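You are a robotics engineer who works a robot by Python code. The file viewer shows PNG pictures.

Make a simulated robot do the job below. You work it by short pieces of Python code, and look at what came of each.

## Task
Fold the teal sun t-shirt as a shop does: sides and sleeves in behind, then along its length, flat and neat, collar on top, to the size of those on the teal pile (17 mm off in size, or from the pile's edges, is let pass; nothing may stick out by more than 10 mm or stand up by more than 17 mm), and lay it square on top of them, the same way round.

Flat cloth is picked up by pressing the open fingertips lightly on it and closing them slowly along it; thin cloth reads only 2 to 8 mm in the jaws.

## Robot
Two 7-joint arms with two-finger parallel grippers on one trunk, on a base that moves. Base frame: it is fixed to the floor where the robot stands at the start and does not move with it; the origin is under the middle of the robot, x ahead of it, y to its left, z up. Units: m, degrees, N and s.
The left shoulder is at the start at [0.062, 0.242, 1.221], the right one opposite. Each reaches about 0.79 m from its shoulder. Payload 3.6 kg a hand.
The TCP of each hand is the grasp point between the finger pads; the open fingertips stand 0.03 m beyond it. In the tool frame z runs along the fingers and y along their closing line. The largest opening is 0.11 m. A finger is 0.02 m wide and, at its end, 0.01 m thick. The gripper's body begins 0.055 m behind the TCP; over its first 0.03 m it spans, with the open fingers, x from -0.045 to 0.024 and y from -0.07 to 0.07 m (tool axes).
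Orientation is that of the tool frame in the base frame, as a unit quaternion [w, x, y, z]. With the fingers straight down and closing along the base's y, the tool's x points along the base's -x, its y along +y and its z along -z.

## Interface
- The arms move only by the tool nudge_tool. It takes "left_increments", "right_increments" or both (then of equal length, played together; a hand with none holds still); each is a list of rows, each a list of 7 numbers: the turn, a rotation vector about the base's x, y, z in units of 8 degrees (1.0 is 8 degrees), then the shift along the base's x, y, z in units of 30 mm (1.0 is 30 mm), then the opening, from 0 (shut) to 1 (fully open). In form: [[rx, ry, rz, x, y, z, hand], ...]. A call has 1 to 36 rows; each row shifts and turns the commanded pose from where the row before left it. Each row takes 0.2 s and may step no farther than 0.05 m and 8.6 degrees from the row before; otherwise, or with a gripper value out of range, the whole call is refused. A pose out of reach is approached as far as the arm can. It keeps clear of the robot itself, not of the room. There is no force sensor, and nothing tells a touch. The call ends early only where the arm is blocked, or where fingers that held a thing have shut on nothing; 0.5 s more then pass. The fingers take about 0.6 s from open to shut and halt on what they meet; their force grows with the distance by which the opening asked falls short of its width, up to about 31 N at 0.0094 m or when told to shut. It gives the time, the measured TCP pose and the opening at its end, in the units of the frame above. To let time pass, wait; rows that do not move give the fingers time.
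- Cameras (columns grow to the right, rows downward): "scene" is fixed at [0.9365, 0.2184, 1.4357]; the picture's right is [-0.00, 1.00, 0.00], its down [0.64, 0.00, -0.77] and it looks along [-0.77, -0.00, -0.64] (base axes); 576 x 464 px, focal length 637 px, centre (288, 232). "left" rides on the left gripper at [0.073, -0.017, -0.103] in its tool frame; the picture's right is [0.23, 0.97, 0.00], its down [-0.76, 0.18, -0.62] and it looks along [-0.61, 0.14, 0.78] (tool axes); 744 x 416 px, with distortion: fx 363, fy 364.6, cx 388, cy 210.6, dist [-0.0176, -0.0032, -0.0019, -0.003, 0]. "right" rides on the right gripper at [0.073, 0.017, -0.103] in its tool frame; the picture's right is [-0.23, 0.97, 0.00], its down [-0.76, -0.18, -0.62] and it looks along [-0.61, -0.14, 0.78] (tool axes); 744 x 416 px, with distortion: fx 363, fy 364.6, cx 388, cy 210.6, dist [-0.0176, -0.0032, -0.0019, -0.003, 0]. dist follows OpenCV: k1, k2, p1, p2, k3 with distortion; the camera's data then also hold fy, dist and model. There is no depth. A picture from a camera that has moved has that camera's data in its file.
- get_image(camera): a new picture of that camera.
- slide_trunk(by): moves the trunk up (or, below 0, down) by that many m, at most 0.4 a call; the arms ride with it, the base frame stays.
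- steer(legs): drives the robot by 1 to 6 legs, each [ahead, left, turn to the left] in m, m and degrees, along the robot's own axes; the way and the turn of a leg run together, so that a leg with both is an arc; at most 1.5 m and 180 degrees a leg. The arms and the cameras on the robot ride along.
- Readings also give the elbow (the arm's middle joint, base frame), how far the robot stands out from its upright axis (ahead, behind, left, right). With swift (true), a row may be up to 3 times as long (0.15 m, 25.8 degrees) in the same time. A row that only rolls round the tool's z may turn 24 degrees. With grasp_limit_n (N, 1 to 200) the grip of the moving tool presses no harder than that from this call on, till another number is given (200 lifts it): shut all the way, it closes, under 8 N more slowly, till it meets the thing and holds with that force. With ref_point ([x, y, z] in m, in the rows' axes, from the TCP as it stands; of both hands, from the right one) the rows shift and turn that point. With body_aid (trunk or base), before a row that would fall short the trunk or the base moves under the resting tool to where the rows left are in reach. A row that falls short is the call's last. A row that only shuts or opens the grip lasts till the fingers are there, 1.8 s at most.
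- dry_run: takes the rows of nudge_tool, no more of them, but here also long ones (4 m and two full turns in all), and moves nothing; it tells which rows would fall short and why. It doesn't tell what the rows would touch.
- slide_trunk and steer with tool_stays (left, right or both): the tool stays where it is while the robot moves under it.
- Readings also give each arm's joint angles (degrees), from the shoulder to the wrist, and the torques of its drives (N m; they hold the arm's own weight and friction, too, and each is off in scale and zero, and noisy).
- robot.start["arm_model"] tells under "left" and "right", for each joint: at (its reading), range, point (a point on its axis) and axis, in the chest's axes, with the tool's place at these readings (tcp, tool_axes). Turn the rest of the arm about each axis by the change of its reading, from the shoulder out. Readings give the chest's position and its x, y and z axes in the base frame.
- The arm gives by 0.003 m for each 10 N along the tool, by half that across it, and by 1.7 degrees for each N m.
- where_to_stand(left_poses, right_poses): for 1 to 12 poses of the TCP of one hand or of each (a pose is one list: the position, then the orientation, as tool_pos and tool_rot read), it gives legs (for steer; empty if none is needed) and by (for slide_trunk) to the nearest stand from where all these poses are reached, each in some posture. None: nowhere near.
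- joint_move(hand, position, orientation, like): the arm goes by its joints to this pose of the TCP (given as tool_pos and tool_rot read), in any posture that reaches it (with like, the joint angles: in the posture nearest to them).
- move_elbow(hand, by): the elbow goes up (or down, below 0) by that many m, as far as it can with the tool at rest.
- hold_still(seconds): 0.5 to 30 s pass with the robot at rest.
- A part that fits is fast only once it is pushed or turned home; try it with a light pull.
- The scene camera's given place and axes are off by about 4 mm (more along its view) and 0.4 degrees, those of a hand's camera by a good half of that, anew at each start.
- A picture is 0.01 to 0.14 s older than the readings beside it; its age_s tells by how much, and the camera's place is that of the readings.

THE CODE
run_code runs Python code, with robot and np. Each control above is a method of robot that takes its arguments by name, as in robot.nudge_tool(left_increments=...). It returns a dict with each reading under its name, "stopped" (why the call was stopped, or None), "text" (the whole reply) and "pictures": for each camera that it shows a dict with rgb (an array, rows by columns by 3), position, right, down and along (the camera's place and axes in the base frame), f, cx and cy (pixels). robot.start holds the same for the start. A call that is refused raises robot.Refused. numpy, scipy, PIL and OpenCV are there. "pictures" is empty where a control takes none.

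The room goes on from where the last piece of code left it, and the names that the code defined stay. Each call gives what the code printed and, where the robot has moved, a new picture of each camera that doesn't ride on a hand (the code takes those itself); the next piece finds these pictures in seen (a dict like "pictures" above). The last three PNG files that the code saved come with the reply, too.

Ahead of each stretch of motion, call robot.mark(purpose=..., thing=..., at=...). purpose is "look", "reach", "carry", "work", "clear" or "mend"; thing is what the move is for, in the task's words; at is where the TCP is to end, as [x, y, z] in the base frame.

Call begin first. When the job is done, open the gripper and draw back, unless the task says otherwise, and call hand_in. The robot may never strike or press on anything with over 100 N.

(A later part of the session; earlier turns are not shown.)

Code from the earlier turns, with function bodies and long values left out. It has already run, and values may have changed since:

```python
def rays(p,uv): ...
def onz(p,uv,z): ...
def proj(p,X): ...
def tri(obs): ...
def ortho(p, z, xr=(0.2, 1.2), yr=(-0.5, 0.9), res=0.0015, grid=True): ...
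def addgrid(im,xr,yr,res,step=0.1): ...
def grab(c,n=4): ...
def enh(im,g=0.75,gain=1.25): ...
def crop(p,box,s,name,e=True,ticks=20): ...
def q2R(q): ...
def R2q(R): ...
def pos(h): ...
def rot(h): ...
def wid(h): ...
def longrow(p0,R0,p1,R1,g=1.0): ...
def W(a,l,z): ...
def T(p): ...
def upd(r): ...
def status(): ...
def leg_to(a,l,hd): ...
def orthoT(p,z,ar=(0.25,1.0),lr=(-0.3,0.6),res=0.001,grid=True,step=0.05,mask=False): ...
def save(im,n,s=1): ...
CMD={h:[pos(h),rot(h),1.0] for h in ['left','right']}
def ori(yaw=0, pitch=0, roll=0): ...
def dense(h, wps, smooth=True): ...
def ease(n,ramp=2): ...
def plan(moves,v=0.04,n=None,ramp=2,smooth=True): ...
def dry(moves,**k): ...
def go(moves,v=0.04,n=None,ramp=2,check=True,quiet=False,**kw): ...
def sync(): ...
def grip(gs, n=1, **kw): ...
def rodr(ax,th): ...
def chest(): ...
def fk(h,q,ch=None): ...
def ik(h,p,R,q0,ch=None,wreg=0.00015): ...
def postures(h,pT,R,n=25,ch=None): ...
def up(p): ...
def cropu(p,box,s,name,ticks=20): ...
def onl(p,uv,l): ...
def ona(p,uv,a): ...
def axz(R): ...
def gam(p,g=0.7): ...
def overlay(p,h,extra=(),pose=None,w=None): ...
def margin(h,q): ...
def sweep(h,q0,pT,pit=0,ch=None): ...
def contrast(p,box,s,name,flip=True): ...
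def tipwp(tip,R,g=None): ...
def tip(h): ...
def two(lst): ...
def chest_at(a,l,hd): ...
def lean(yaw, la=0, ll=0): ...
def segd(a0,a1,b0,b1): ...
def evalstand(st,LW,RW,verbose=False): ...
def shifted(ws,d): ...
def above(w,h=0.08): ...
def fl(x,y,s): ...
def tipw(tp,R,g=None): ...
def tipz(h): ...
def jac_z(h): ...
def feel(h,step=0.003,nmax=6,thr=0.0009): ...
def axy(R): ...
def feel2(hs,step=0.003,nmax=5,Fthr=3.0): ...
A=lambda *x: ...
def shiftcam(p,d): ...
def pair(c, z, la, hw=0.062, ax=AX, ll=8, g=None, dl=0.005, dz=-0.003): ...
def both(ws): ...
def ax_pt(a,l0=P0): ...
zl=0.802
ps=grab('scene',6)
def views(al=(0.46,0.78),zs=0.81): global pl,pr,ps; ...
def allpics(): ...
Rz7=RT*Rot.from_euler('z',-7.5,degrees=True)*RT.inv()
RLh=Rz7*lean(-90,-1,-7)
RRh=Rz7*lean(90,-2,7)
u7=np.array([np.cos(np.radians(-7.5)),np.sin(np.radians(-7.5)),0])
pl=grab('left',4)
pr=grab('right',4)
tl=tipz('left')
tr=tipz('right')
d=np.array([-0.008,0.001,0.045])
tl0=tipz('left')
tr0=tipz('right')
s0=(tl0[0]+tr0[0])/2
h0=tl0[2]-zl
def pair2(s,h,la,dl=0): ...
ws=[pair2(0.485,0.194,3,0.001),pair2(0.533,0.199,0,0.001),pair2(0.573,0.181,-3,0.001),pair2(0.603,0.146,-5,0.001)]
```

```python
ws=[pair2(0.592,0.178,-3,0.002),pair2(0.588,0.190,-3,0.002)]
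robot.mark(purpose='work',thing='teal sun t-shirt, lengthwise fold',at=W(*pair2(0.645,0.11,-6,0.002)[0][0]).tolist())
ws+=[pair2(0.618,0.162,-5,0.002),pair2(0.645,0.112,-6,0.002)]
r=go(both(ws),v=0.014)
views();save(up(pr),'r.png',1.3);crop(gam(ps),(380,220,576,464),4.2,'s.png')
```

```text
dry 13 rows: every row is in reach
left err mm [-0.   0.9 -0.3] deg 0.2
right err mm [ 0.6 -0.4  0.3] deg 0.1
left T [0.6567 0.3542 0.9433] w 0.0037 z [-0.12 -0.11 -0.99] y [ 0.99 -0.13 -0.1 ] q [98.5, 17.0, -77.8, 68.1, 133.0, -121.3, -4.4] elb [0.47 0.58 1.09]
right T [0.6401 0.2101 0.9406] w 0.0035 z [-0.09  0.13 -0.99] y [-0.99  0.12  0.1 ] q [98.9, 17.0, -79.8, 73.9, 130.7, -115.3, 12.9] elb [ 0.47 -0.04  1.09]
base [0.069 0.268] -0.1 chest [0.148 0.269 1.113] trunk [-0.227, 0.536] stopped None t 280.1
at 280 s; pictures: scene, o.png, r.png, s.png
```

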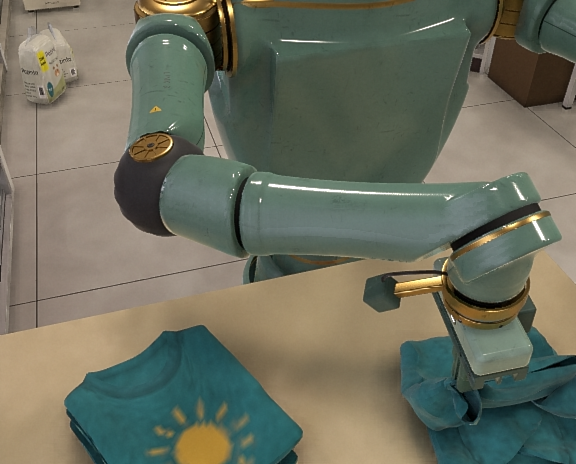

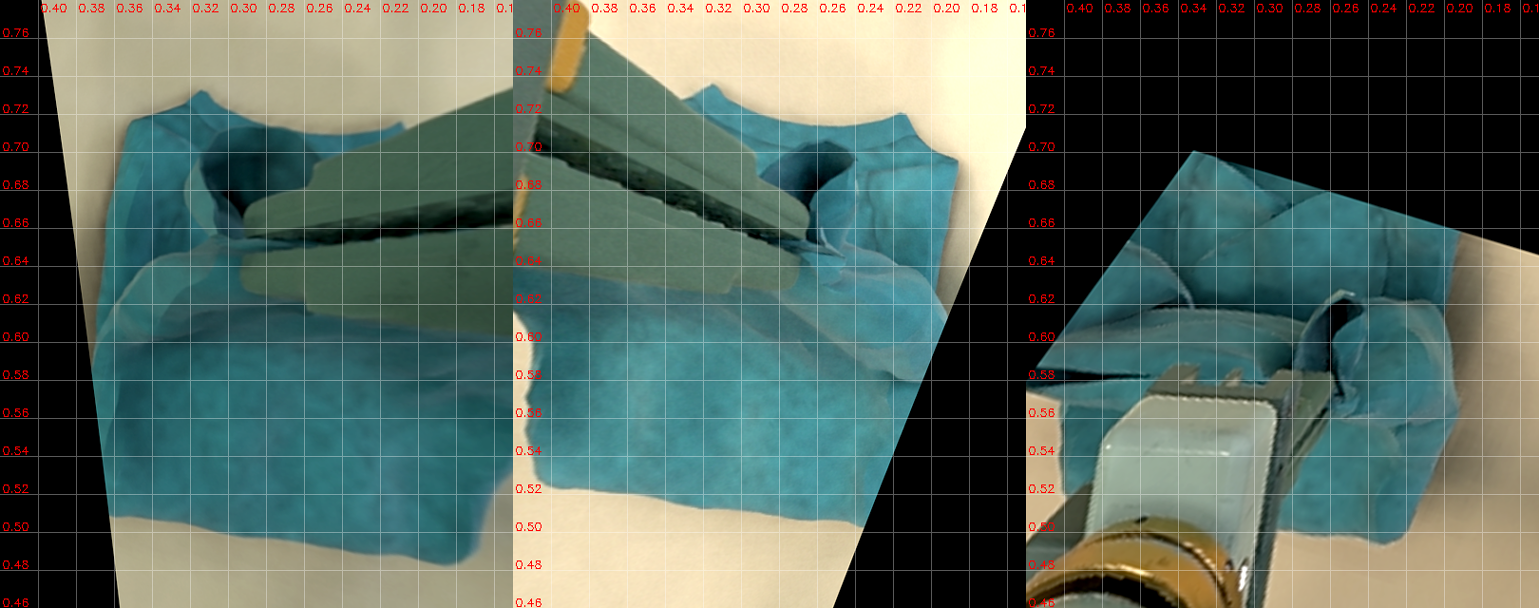

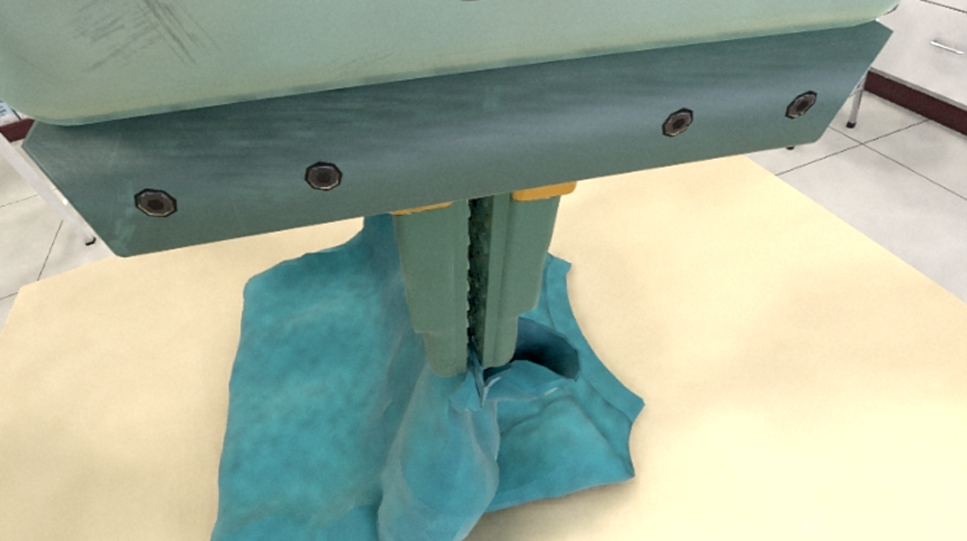

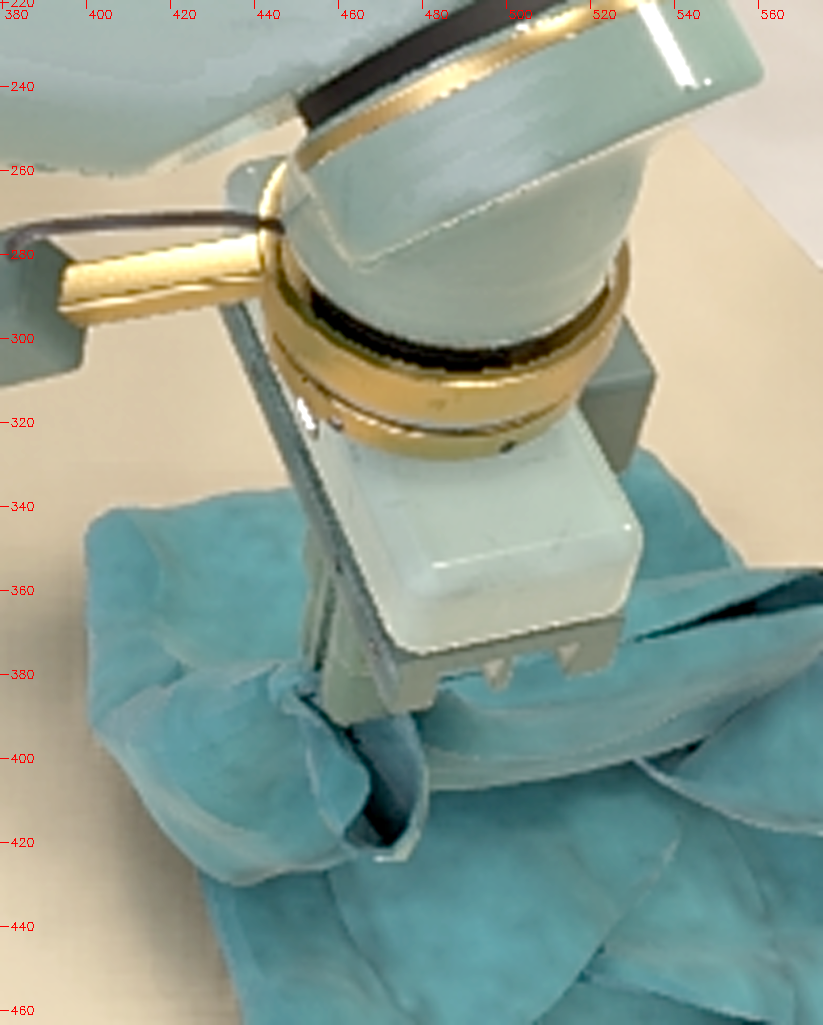

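```python
ws=[pair2(0.69,0.085,-2,0.002),pair2(0.745,0.062,8,0.002)]
robot.mark(purpose='mend',thing='teal sun t-shirt, lengthwise fold',at=W(*ws[-1][0][0]).tolist())
r=go(both(ws),v=0.012)
views((0.50,0.84));save(up(pr),'r.png',1.3);save(up(gam(pl)),'l.png',1.3)
```

```text
dry 12 rows: every row is in reach
left err mm [-0.2  1.   0.3] deg 0.1
right err mm [-0.3 -0.6  0.1] deg 0.3
left T [0.7493 0.342  0.8938] w 0.0037 z [ 0.12 -0.14 -0.98] y [ 0.98 -0.12  0.14] q [93.6, 6.0, -72.8, 44.4, 105.5, -101.5, -29.8] elb [0.48 0.52 1.07]
right T [0.732  0.1977 0.8903] w 0.0035 z [ 0.15  0.1  -0.98] y [-0.98  0.13 -0.14] q [93.1, 10.2, -76.3, 55.7, 104.8, -101.1, -7.6] elb [ 0.47 -0.    1.06]
base [0.069 0.268] -0.1 chest [0.148 0.269 1.113] trunk [-0.227, 0.536] stopped None t 282.8
at 283 s; pictures: scene, o.png, r.png, l.png
```

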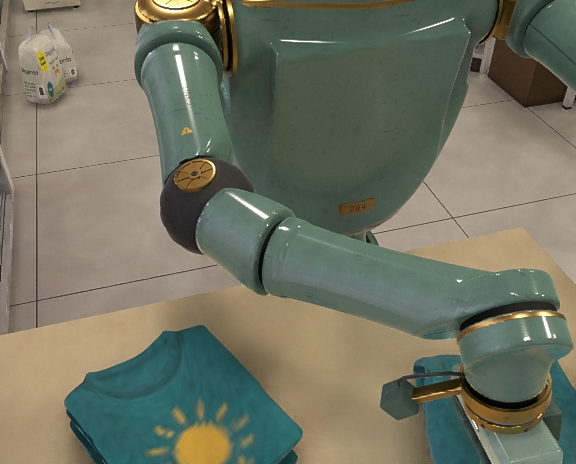

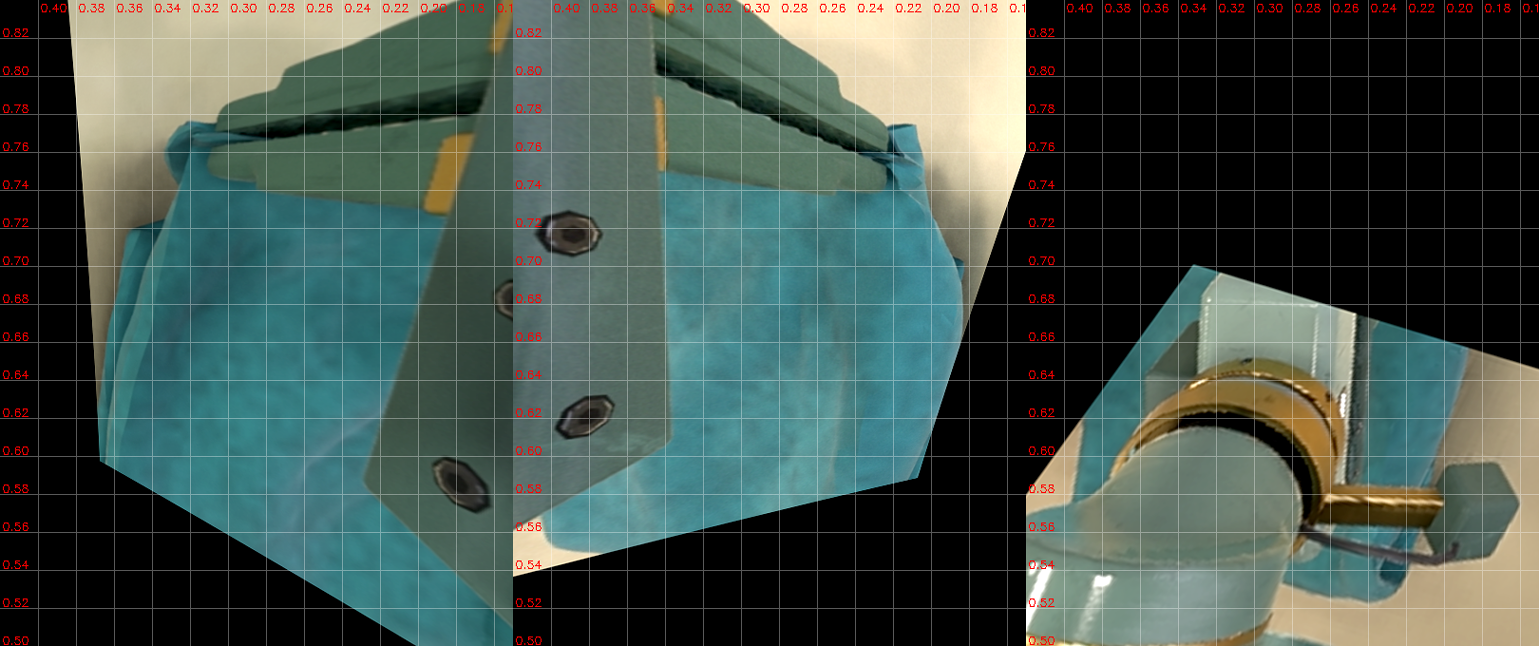

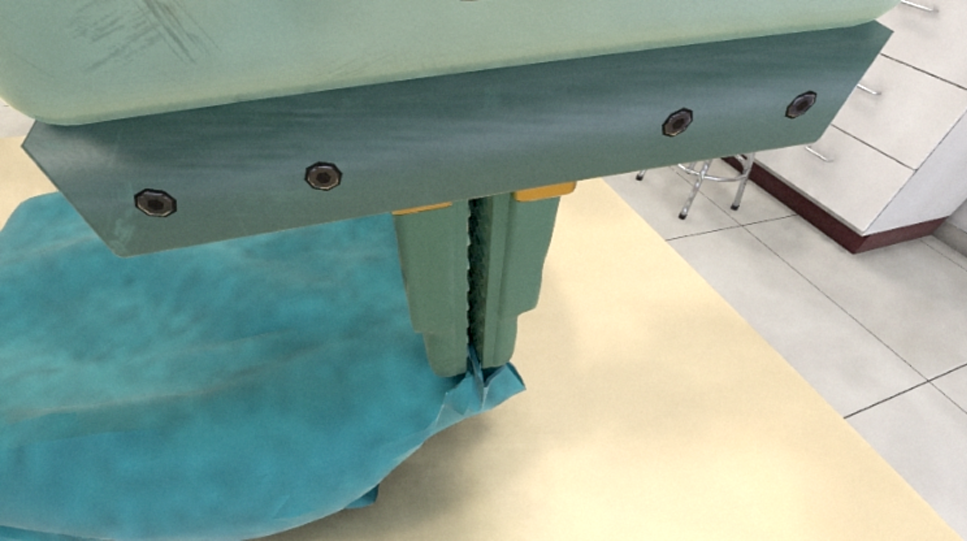

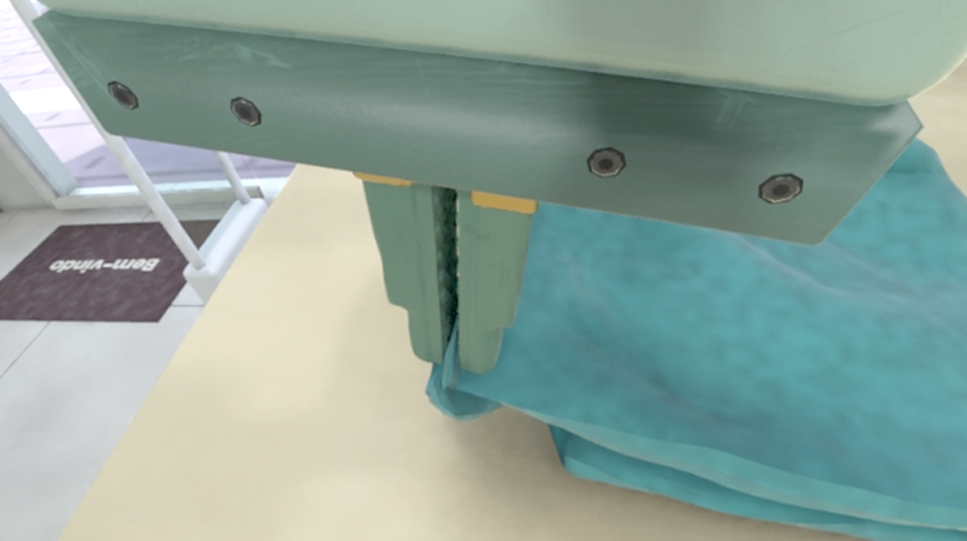

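```python
ws=[pair2(0.70,0.14,0,0.002),pair2(0.63,0.195,-1,0.002),pair2(0.55,0.213,1,0.002),pair2(0.485,0.20,4,0.001),pair2(0.45,0.165,6,0.0),pair2(0.435,0.14,6,-0.001)]
robot.mark(purpose='mend',thing='teal sun t-shirt, lengthwise fold',at=W(*ws[-1][0][0]).tolist())
r=go(both(ws),v=0.026)
r=upd(robot.steer(legs=[leg_to(-0.01,0.285,0)],tool_stays='both'));print(r['stopped']);status()
sync();CMD['left'][2]=0;CMD['right'][2]=0
views((0.40,0.78));save(up(pr),'r.png',1.3);crop(gam(ps),(340,150,576,464),3.2,'s.png')
```

```text
dry 18 rows: every row is in reach
left err mm [-0.6  0.4 -0. ] deg 0.3
right err mm [-0.3 -0.4 -0.1] deg 0.2
left T [0.4399 0.3791 0.9716] w 0.0037 z [ 0.08 -0.13 -0.99] y [ 0.99 -0.13  0.1 ] q [101.9, 40.3, -78.1, 135.3, 128.4, -111.2, 33.7] elb [0.42 0.69 1.11]
right T [0.423  0.2355 0.9682] w 0.0035 z [ 0.12  0.1  -0.99] y [-0.99  0.14 -0.1 ] q [108.8, 22.8, -85.7, 130.6, 124.2, -106.3, 59.4] elb [ 0.46 -0.07  1.14]
base [0.069 0.268] -0.1 chest [0.147 0.269 1.115] trunk [-0.227, 0.536] stopped None t 286.9
None
left T [0.4403 0.3786 0.9712] w 0.0037 z [ 0.09 -0.14 -0.99] y [ 0.99 -0.12  0.1 ] q [100.1, 34.8, -77.3, 117.8, 126.3, -112.8, 22.0] elb [0.36 0.68 1.1 ]
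right T [0.4234 0.2349 0.968 ] w 0.0035 z [ 0.12  0.11 -0.99] y [-0.98  0.14 -0.11] q [104.6, 27.2, -82.9, 118.4, 123.4, -109.7, 44.1] elb [ 0.38 -0.07  1.12]
base [-0.01   0.287] 0.2 chest [0.069 0.286 1.113] trunk [-0.226, 0.537] stopped None t 289.2
at 289 s; pictures: scene, o.png, r.png, s.png
```

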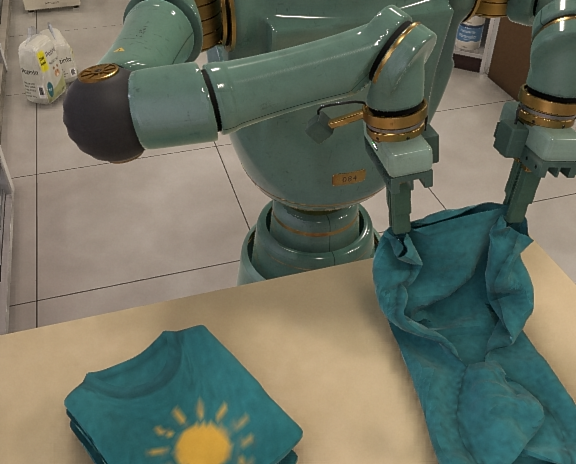

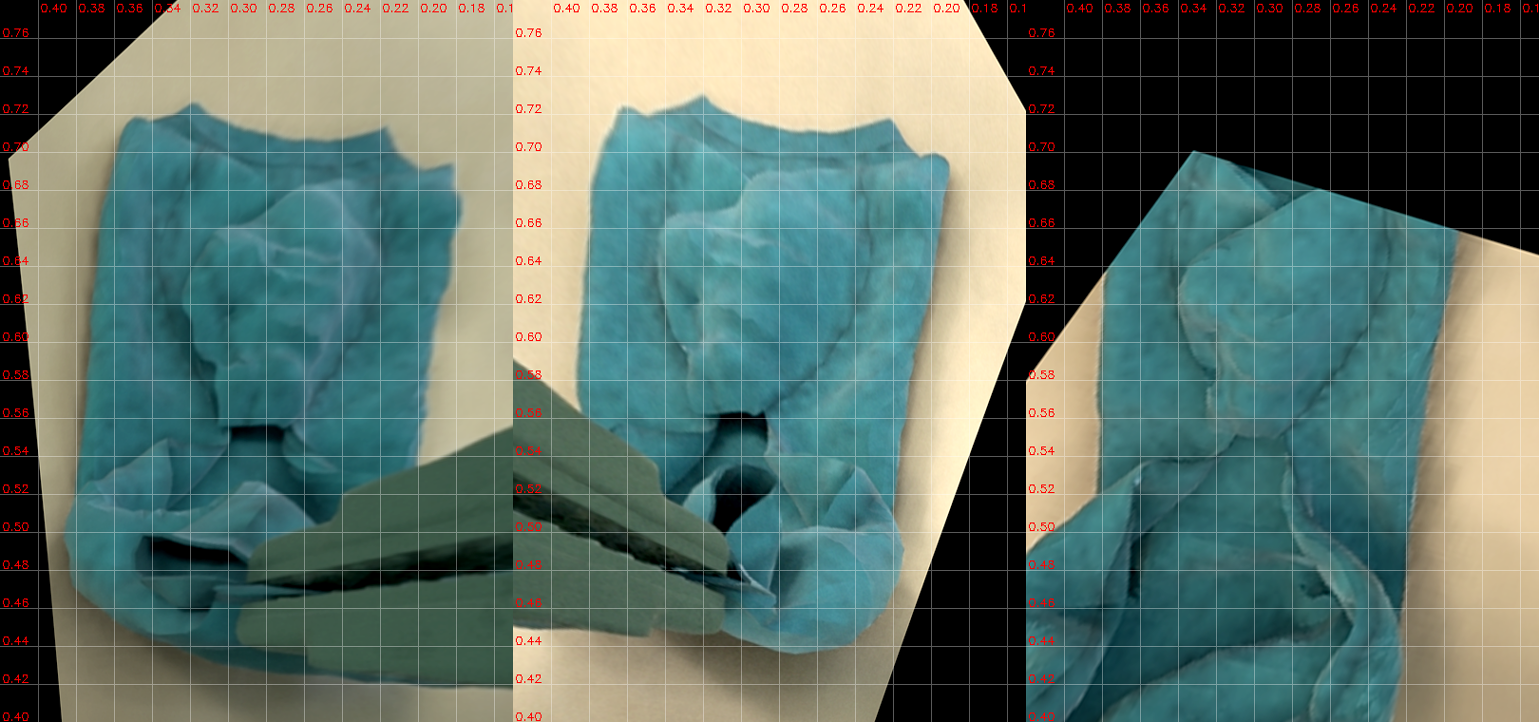

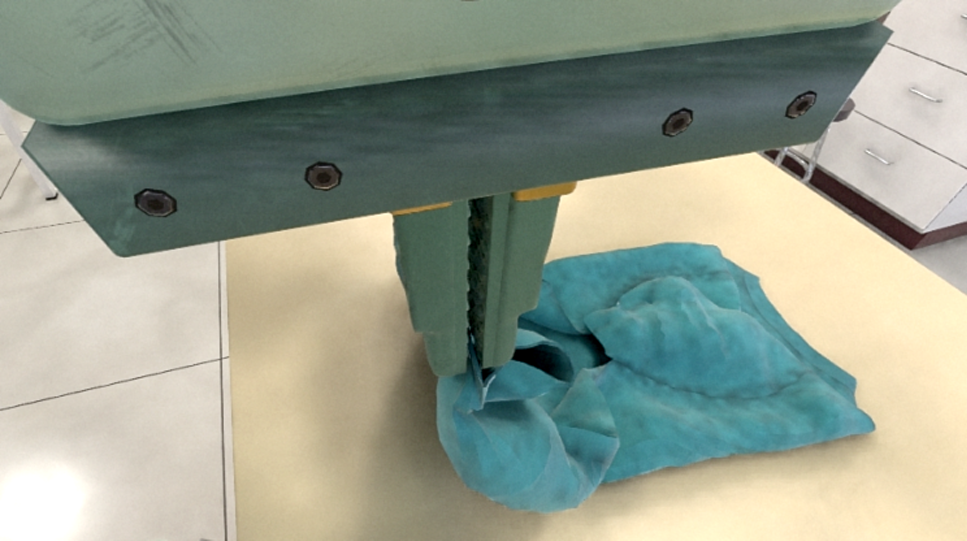

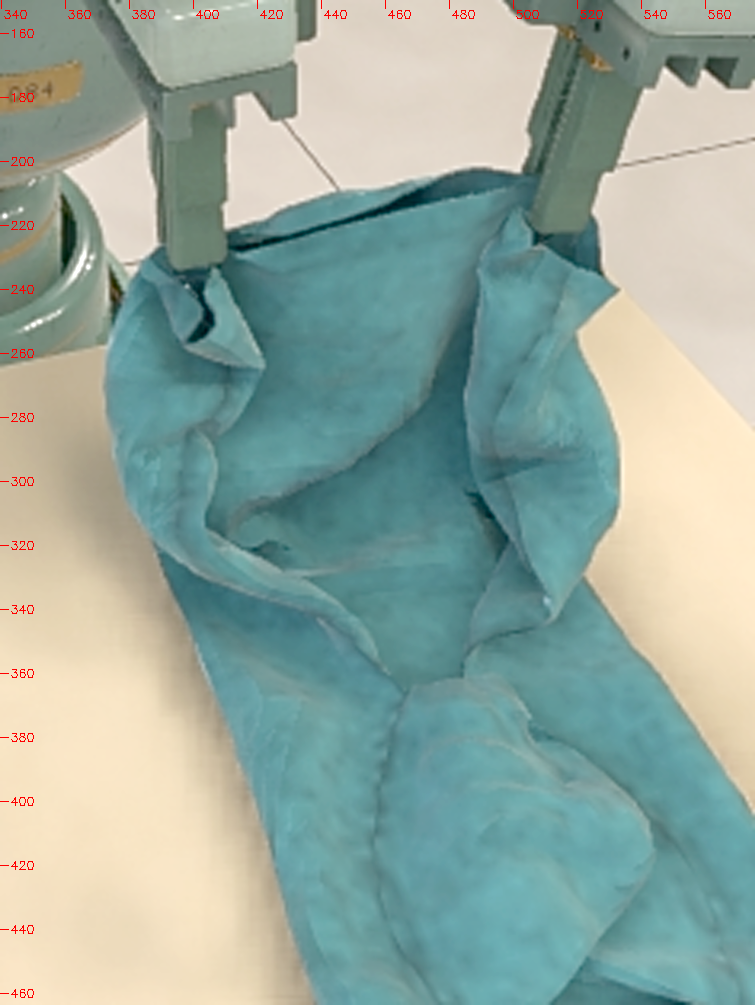

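```python
ws=[pair2(0.39,0.105,6,-0.001),pair2(0.355,0.06,5,-0.001),pair2(0.333,0.02,4,-0.001)]
robot.mark(purpose='mend',thing='teal sun t-shirt, lengthwise fold',at=W(*ws[-1][0][0]).tolist())
r=go(both(ws),v=0.018)
views((0.28,0.74));save(up(pr),'r.png',1.3);cropu(gam(ps),(330,180,576,464),3.5,'s.png')
```

```text
dry 11 rows: every row is in reach
left err mm [-0.2  0.3 -0.1] deg 0.3
right err mm [-0.6  0.4  0.1] deg 0.3
left T [0.3394 0.3924 0.8516] w 0.0037 z [ 0.06 -0.13 -0.99] y [ 0.99 -0.13  0.07] q [83.8, 39.8, -86.9, 137.3, 102.9, -106.0, 32.2] elb [0.33 0.71 1.03]
right T [0.3217 0.2496 0.8485] w 0.0035 z [ 0.09  0.11 -0.99] y [-0.99  0.14 -0.07] q [90.1, 23.3, -95.1, 133.2, 100.3, -104.3, 61.0] elb [ 0.38 -0.05  1.04]
base [-0.01   0.287] 0.2 chest [0.069 0.286 1.113] trunk [-0.226, 0.537] stopped None t 291.8
at 292 s; pictures: scene, o.png, r.png, s.png
```

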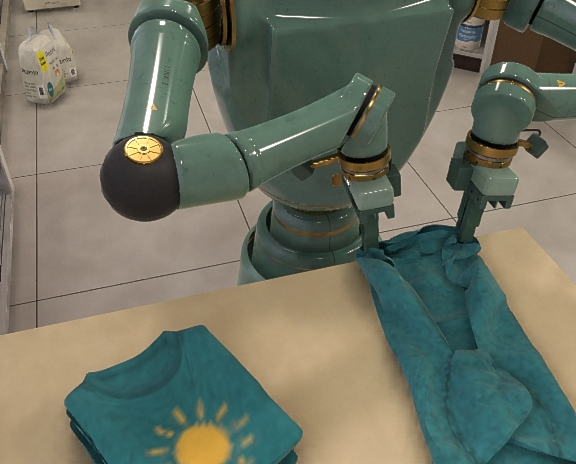

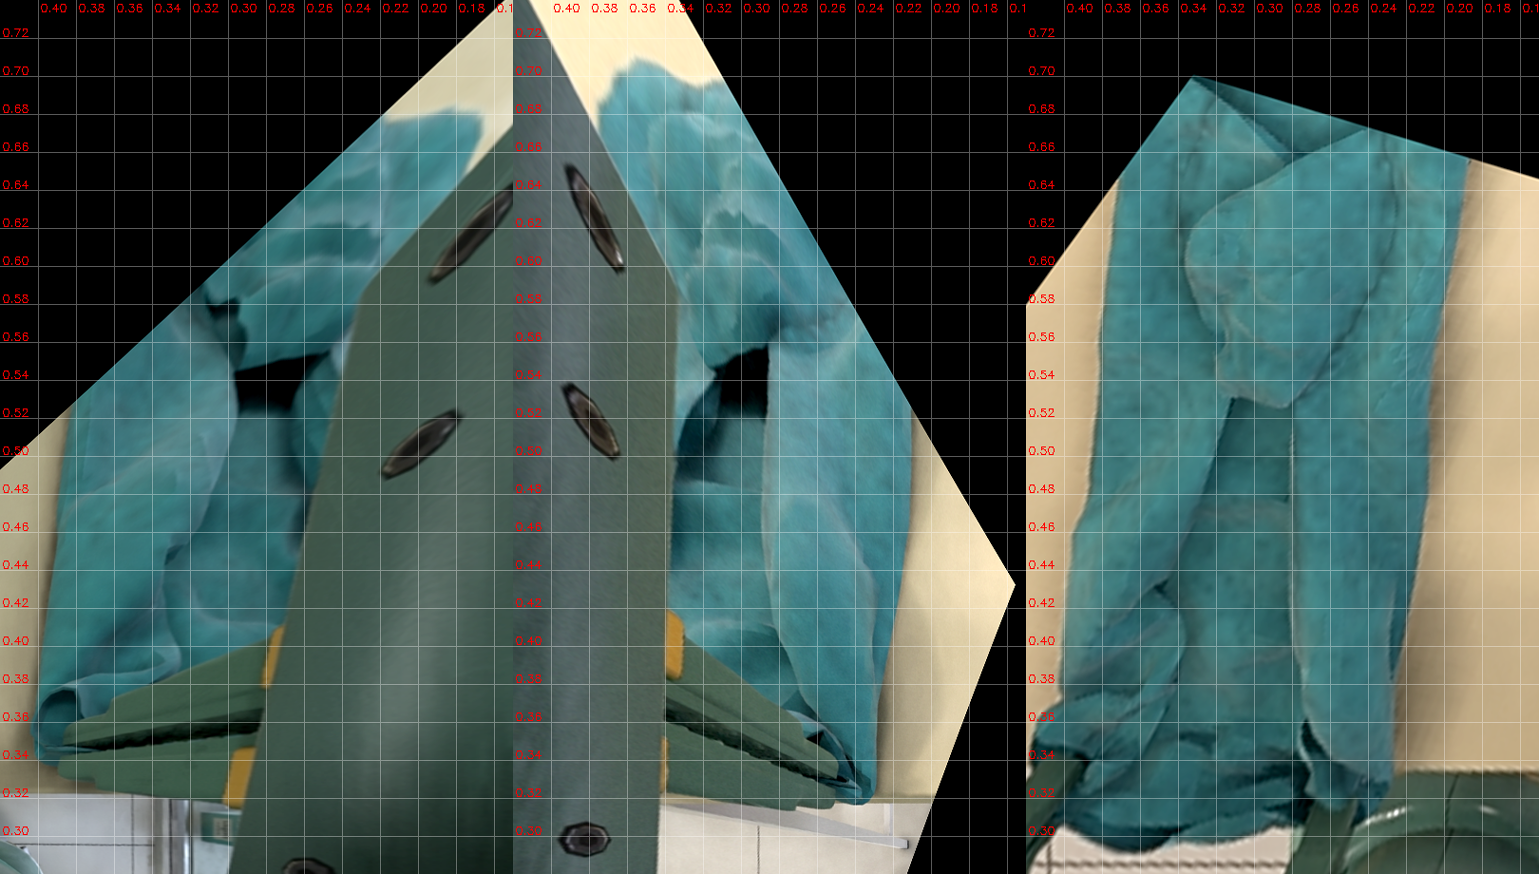

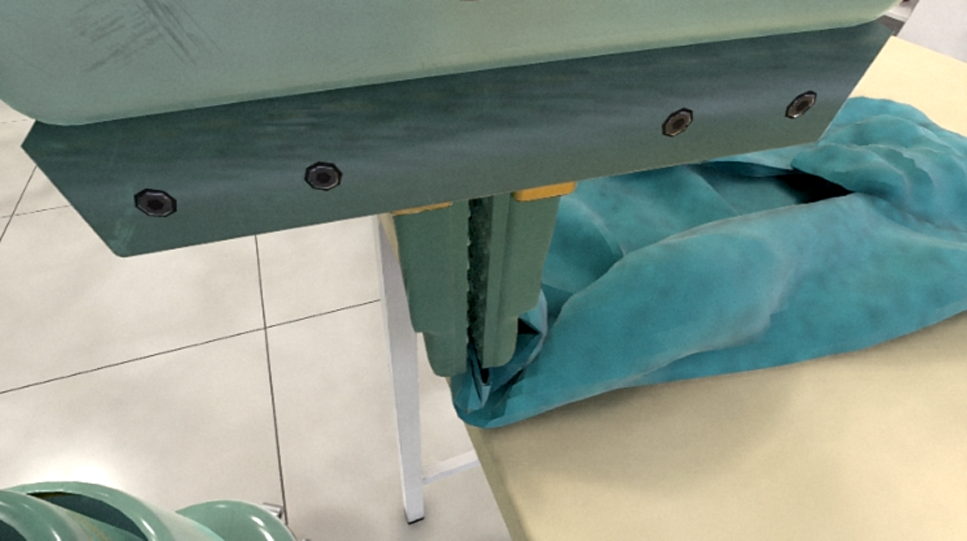

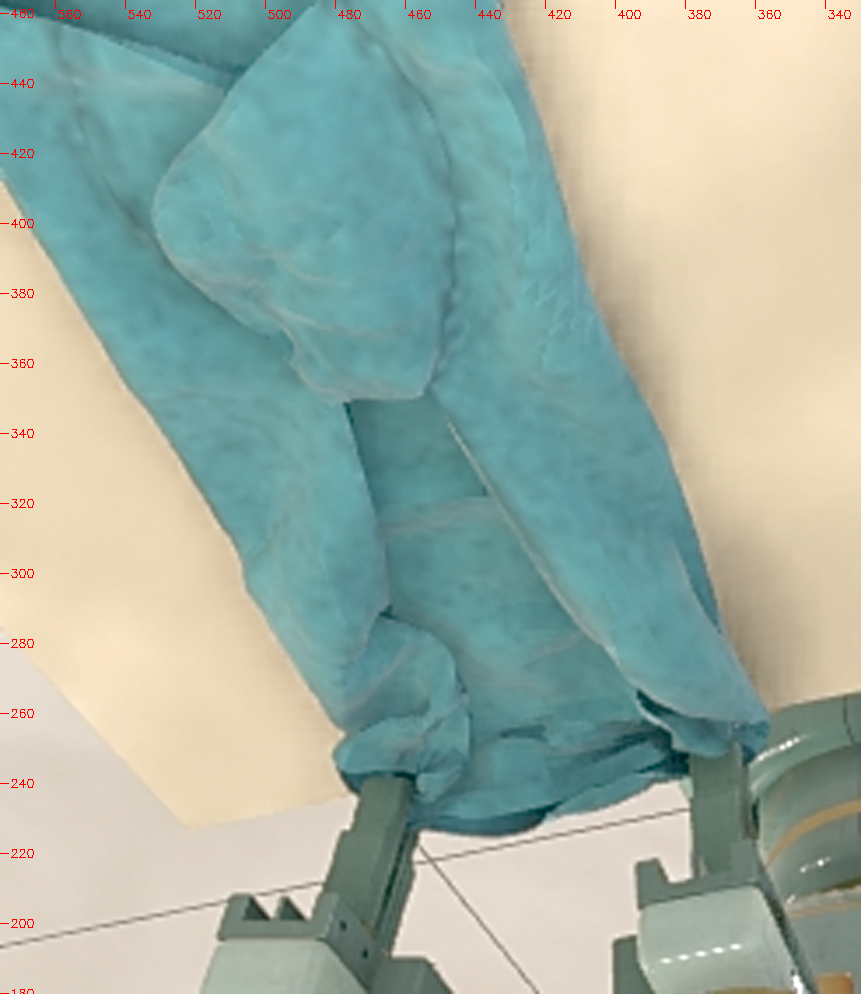

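```python
def withg(p,g): return tuple((w[0],w[1],g) for w in p)
robot.mark(purpose='clear',thing='teal sun t-shirt, hem',at=W(*pair2(0.34,0.085,4)[0][0]).tolist())
r=go(both([withg(pair2(0.326,0.022,4,-0.001),0.16)]),n=3,ramp=0,quiet=True)
r=go(both([withg(pair2(0.326,0.055,4,-0.001),0.2),withg(pair2(0.345,0.095,3,-0.001),0.25)]),v=0.018)
views((0.26,0.74));save(up(gam(pl)),'l.png',1.3);cropu(gam(ps),(330,180,576,464),3.5,'s.png')
```

```text
dry 3 rows: every row is in reach
dry 7 rows: every row is in reach
left err mm [ 0.3 -0.   0.2] deg 0.1
right err mm [ 0.   0.6 -0.3] deg 0.2
left T [0.3524 0.3903 0.9269] w 0.0267 z [ 0.04 -0.13 -0.99] y [ 0.99 -0.13  0.05] q [96.0, 39.1, -81.5, 135.7, 121.5, -109.0, 33.5] elb [0.35 0.7  1.08]
right T [0.3349 0.2482 0.9231] w 0.0285 z [ 0.07  0.11 -0.99] y [-0.99  0.13 -0.06] q [101.2, 24.0, -87.9, 132.7, 117.1, -105.5, 59.7] elb [ 0.39 -0.06  1.1 ]
base [-0.01   0.287] 0.2 chest [0.069 0.286 1.113] trunk [-0.226, 0.537] stopped None t 295.4
at 295 s; pictures: scene, o.png, l.png, s.png
```

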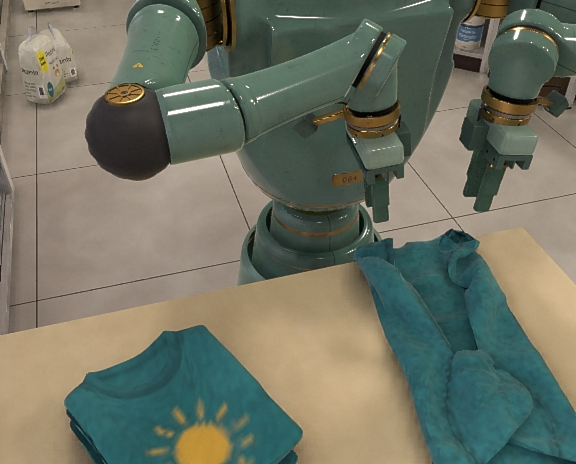

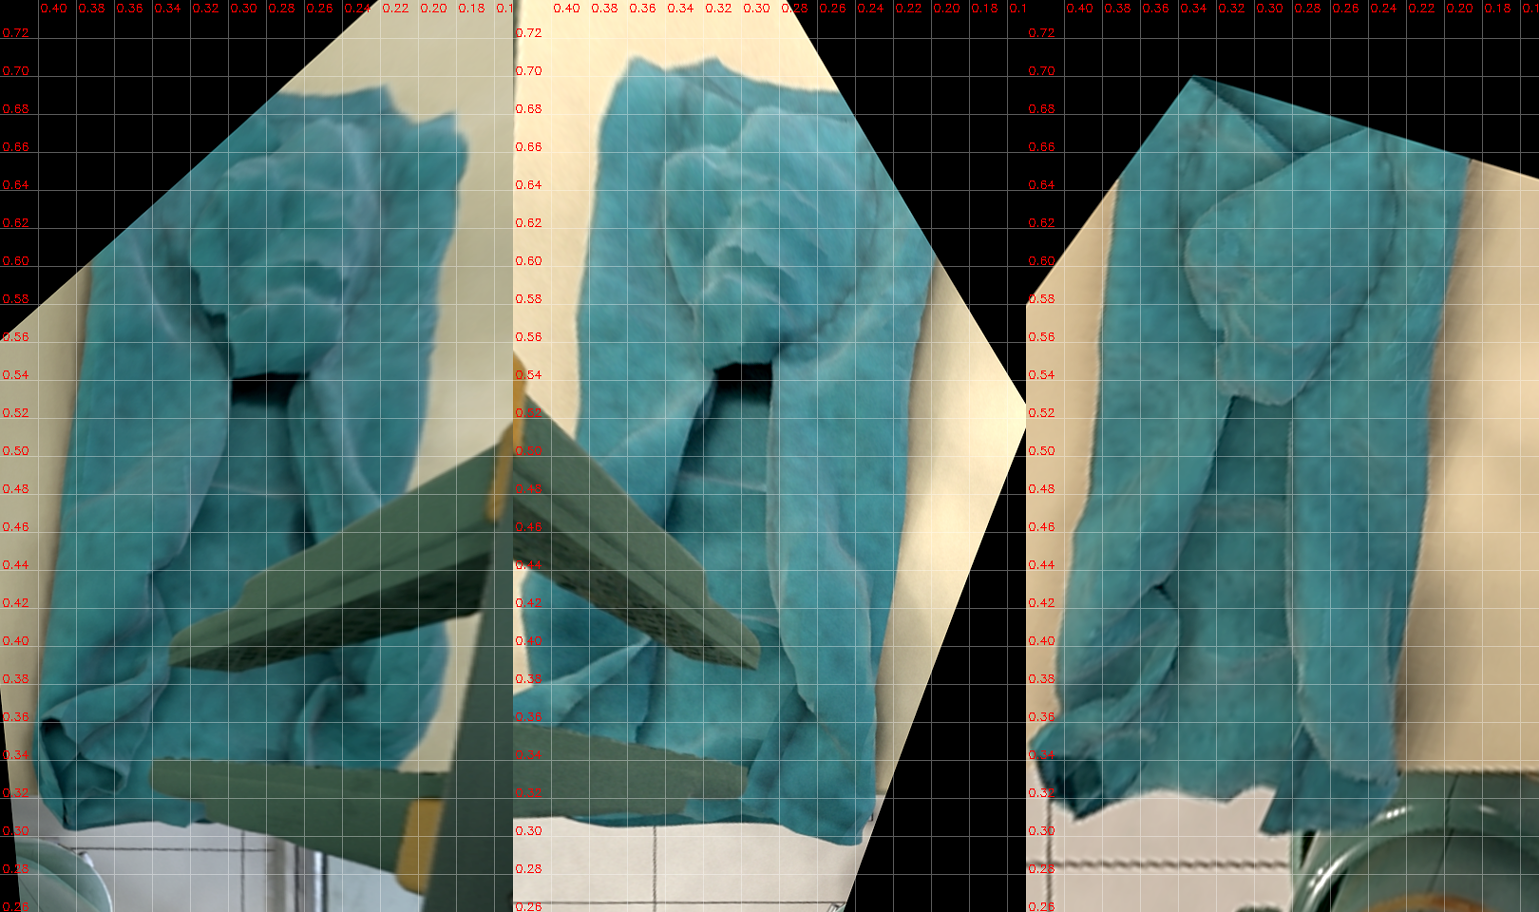

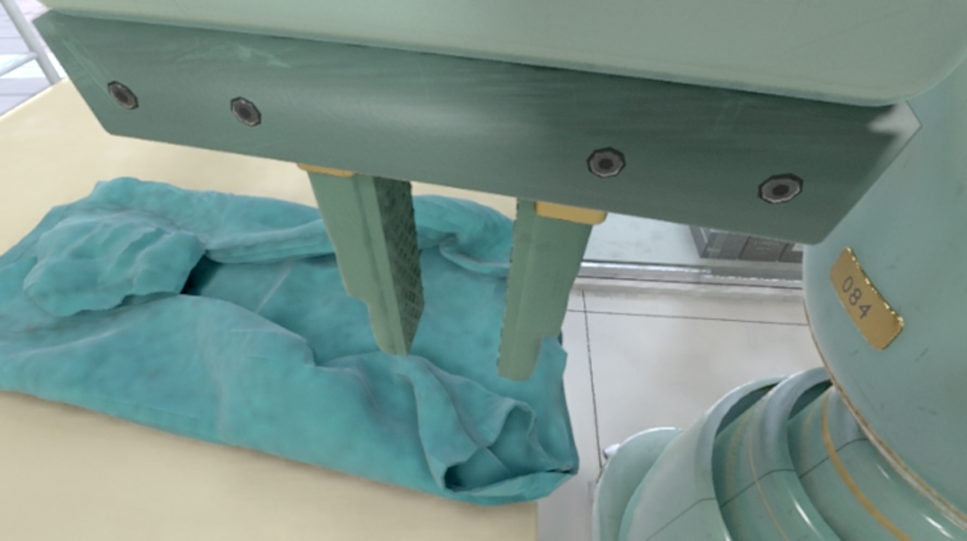

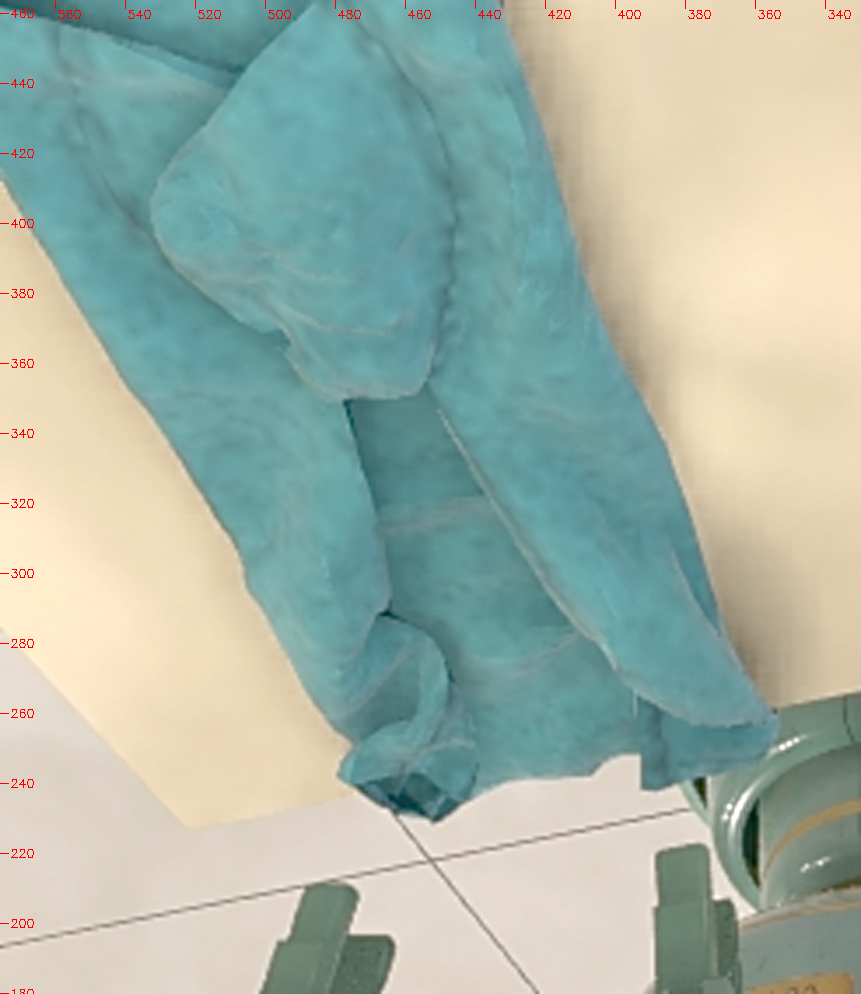

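```python
pl_e=grab('left',8);pr_e=grab('right',8);ps_e=grab('scene',8)
contrast(pl_e,(280,10,560,280),3.8,'l.png');contrast(pr_e,(200,10,560,280),3.0,'r.png');contrast(ps_e,(345,215,525,365),6,'s.png')
```

```text
at 295 s; pictures: l.png, r.png, s.png
```

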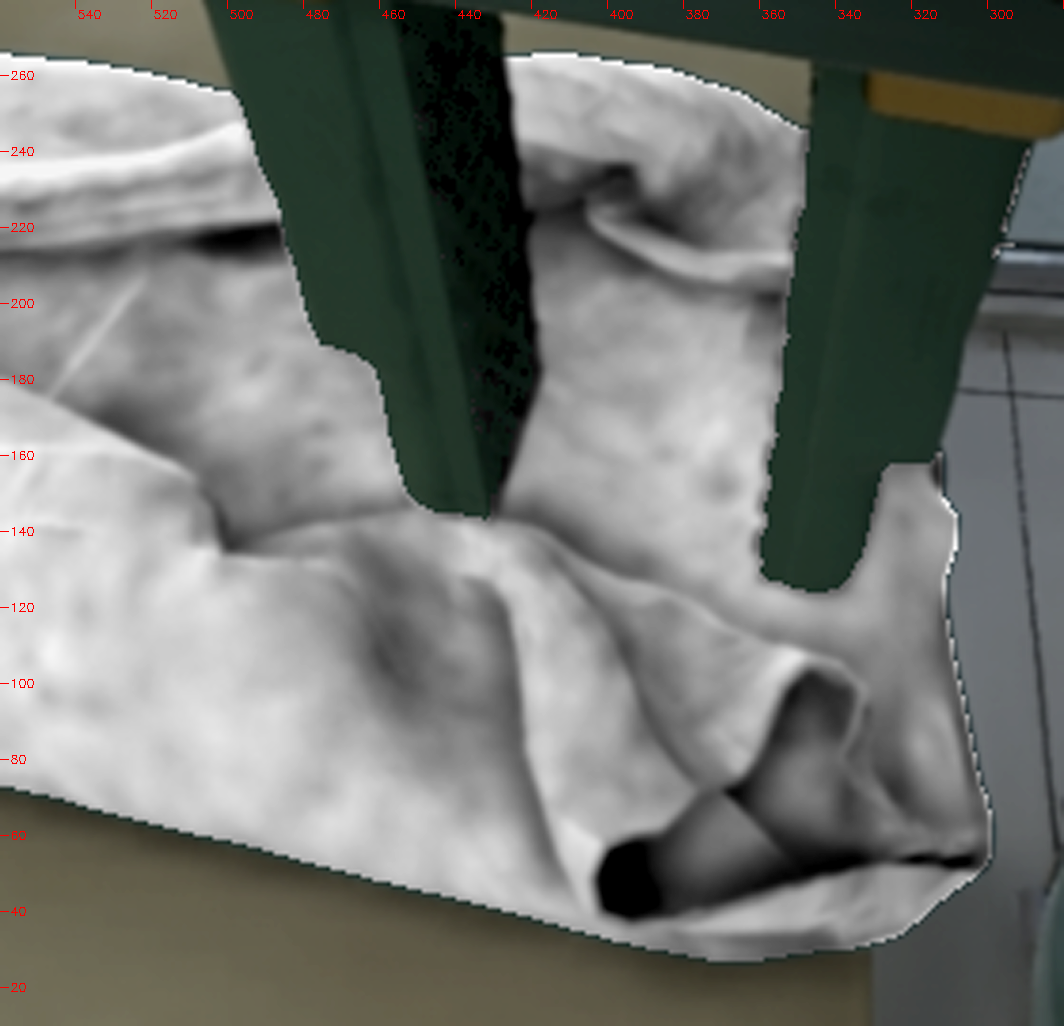

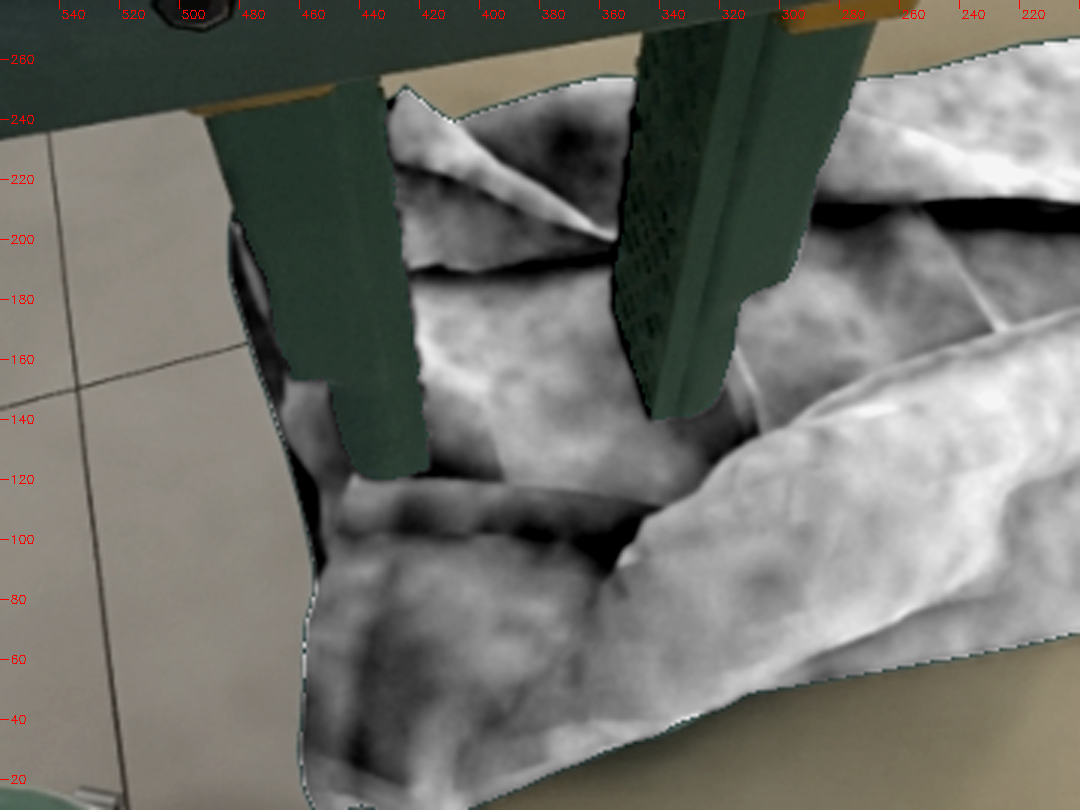

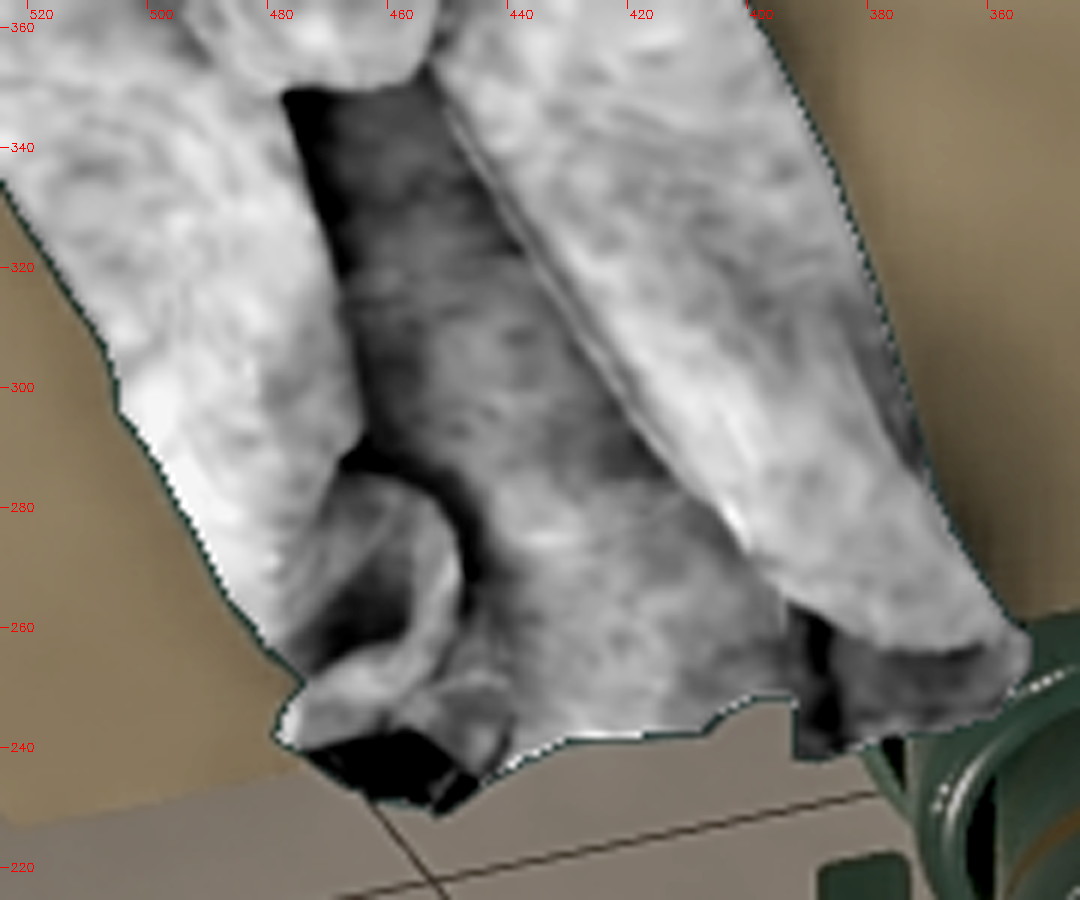

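```python
psl=shiftcam(ps_e,(0.0,-0.009,0.002));prs=shiftcam(pr_e,(-0.002,-0.005,0.003))
for nm,obs in [('kink',[(pl_e,A(502,135)),(psl,A(467,287))]),('peak',[(pl_e,A(402,48)),(psl,A(478,242)),(prs,A(425,250))]),('peak2',[(pl_e,A(402,48)),(prs,A(425,250))]),
 ('corner',[(pl_e,A(345,104)),(psl,A(443,248))]),('corner b',[(pl_e,A(335,95)),(psl,A(440,241))]),('tip',[(pl_e,A(300,55)),(psl,A(451,229))]),('Rpleat',[(pl_e,A(405,224)),(prs,A(345,105))]),('Rpleat2',[(pl_e,A(397,235)),(prs,A(353,91))])]:
    X,e=tri(obs);print(nm,T(X).round(4),e)
for z in (0.812,0.82,0.83):
    print(z,[T(x)[:2].round(3) for x in onz(pl_e,A([345,104],[335,95],[338,80],[368,72],[385,122],[420,142]),z)])
cropu(gam(pl_e),(280,10,460,160),6,'l.png');cropu(gam(ps_e),(420,215,500,305),11,'s.png')
```

```text
kink [0.4346 0.3436 0.8154] [array([-2.9,  2.1]), array([1.6, 0.7])]
peak [0.3611 0.3998 0.8259] [array([0.9, 1. ]), array([ 1.1, -1.1]), array([-0.2, -2.7])]
peak2 [0.3609 0.4009 0.8278] [array([0.9, 0.3]), array([ 0.6, -0.1])]
corner [0.3334 0.3554 0.8035] [array([ 5.1, -4.1]), array([-2.3, -1.8])]
corner b [0.3238 0.3588 0.8051] [array([-0.1,  0.1]), array([0., 0.])]
tip [0.3054 0.3852 0.809 ] [array([ 1.8, -1.5]), array([-0.7, -0.5])]
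Rpleat [0.3754 0.2593 0.8196] [array([-7.1, -2.4]), array([-9.3,  3.7])]
Rpleat2 [0.3677 0.2507 0.824 ] [array([-9.4, -2.9]), array([-13. ,   5.2])]
0.812 [array([0.331, 0.357]), array([0.324, 0.363]), array([0.326, 0.373]), array([0.344, 0.379]), array([0.357, 0.346]), array([0.382, 0.333])]
0.82 [array([0.331, 0.362]), array([0.325, 0.367]), array([0.327, 0.377]), array([0.344, 0.383]), array([0.356, 0.351]), array([0.381, 0.338])]
0.83 [array([0.332, 0.368]), array([0.326, 0.373]), array([0.328, 0.382]), array([0.344, 0.388]), array([0.355, 0.358]), array([0.379, 0.345])]
at 295 s; pictures: l.png, s.png
```

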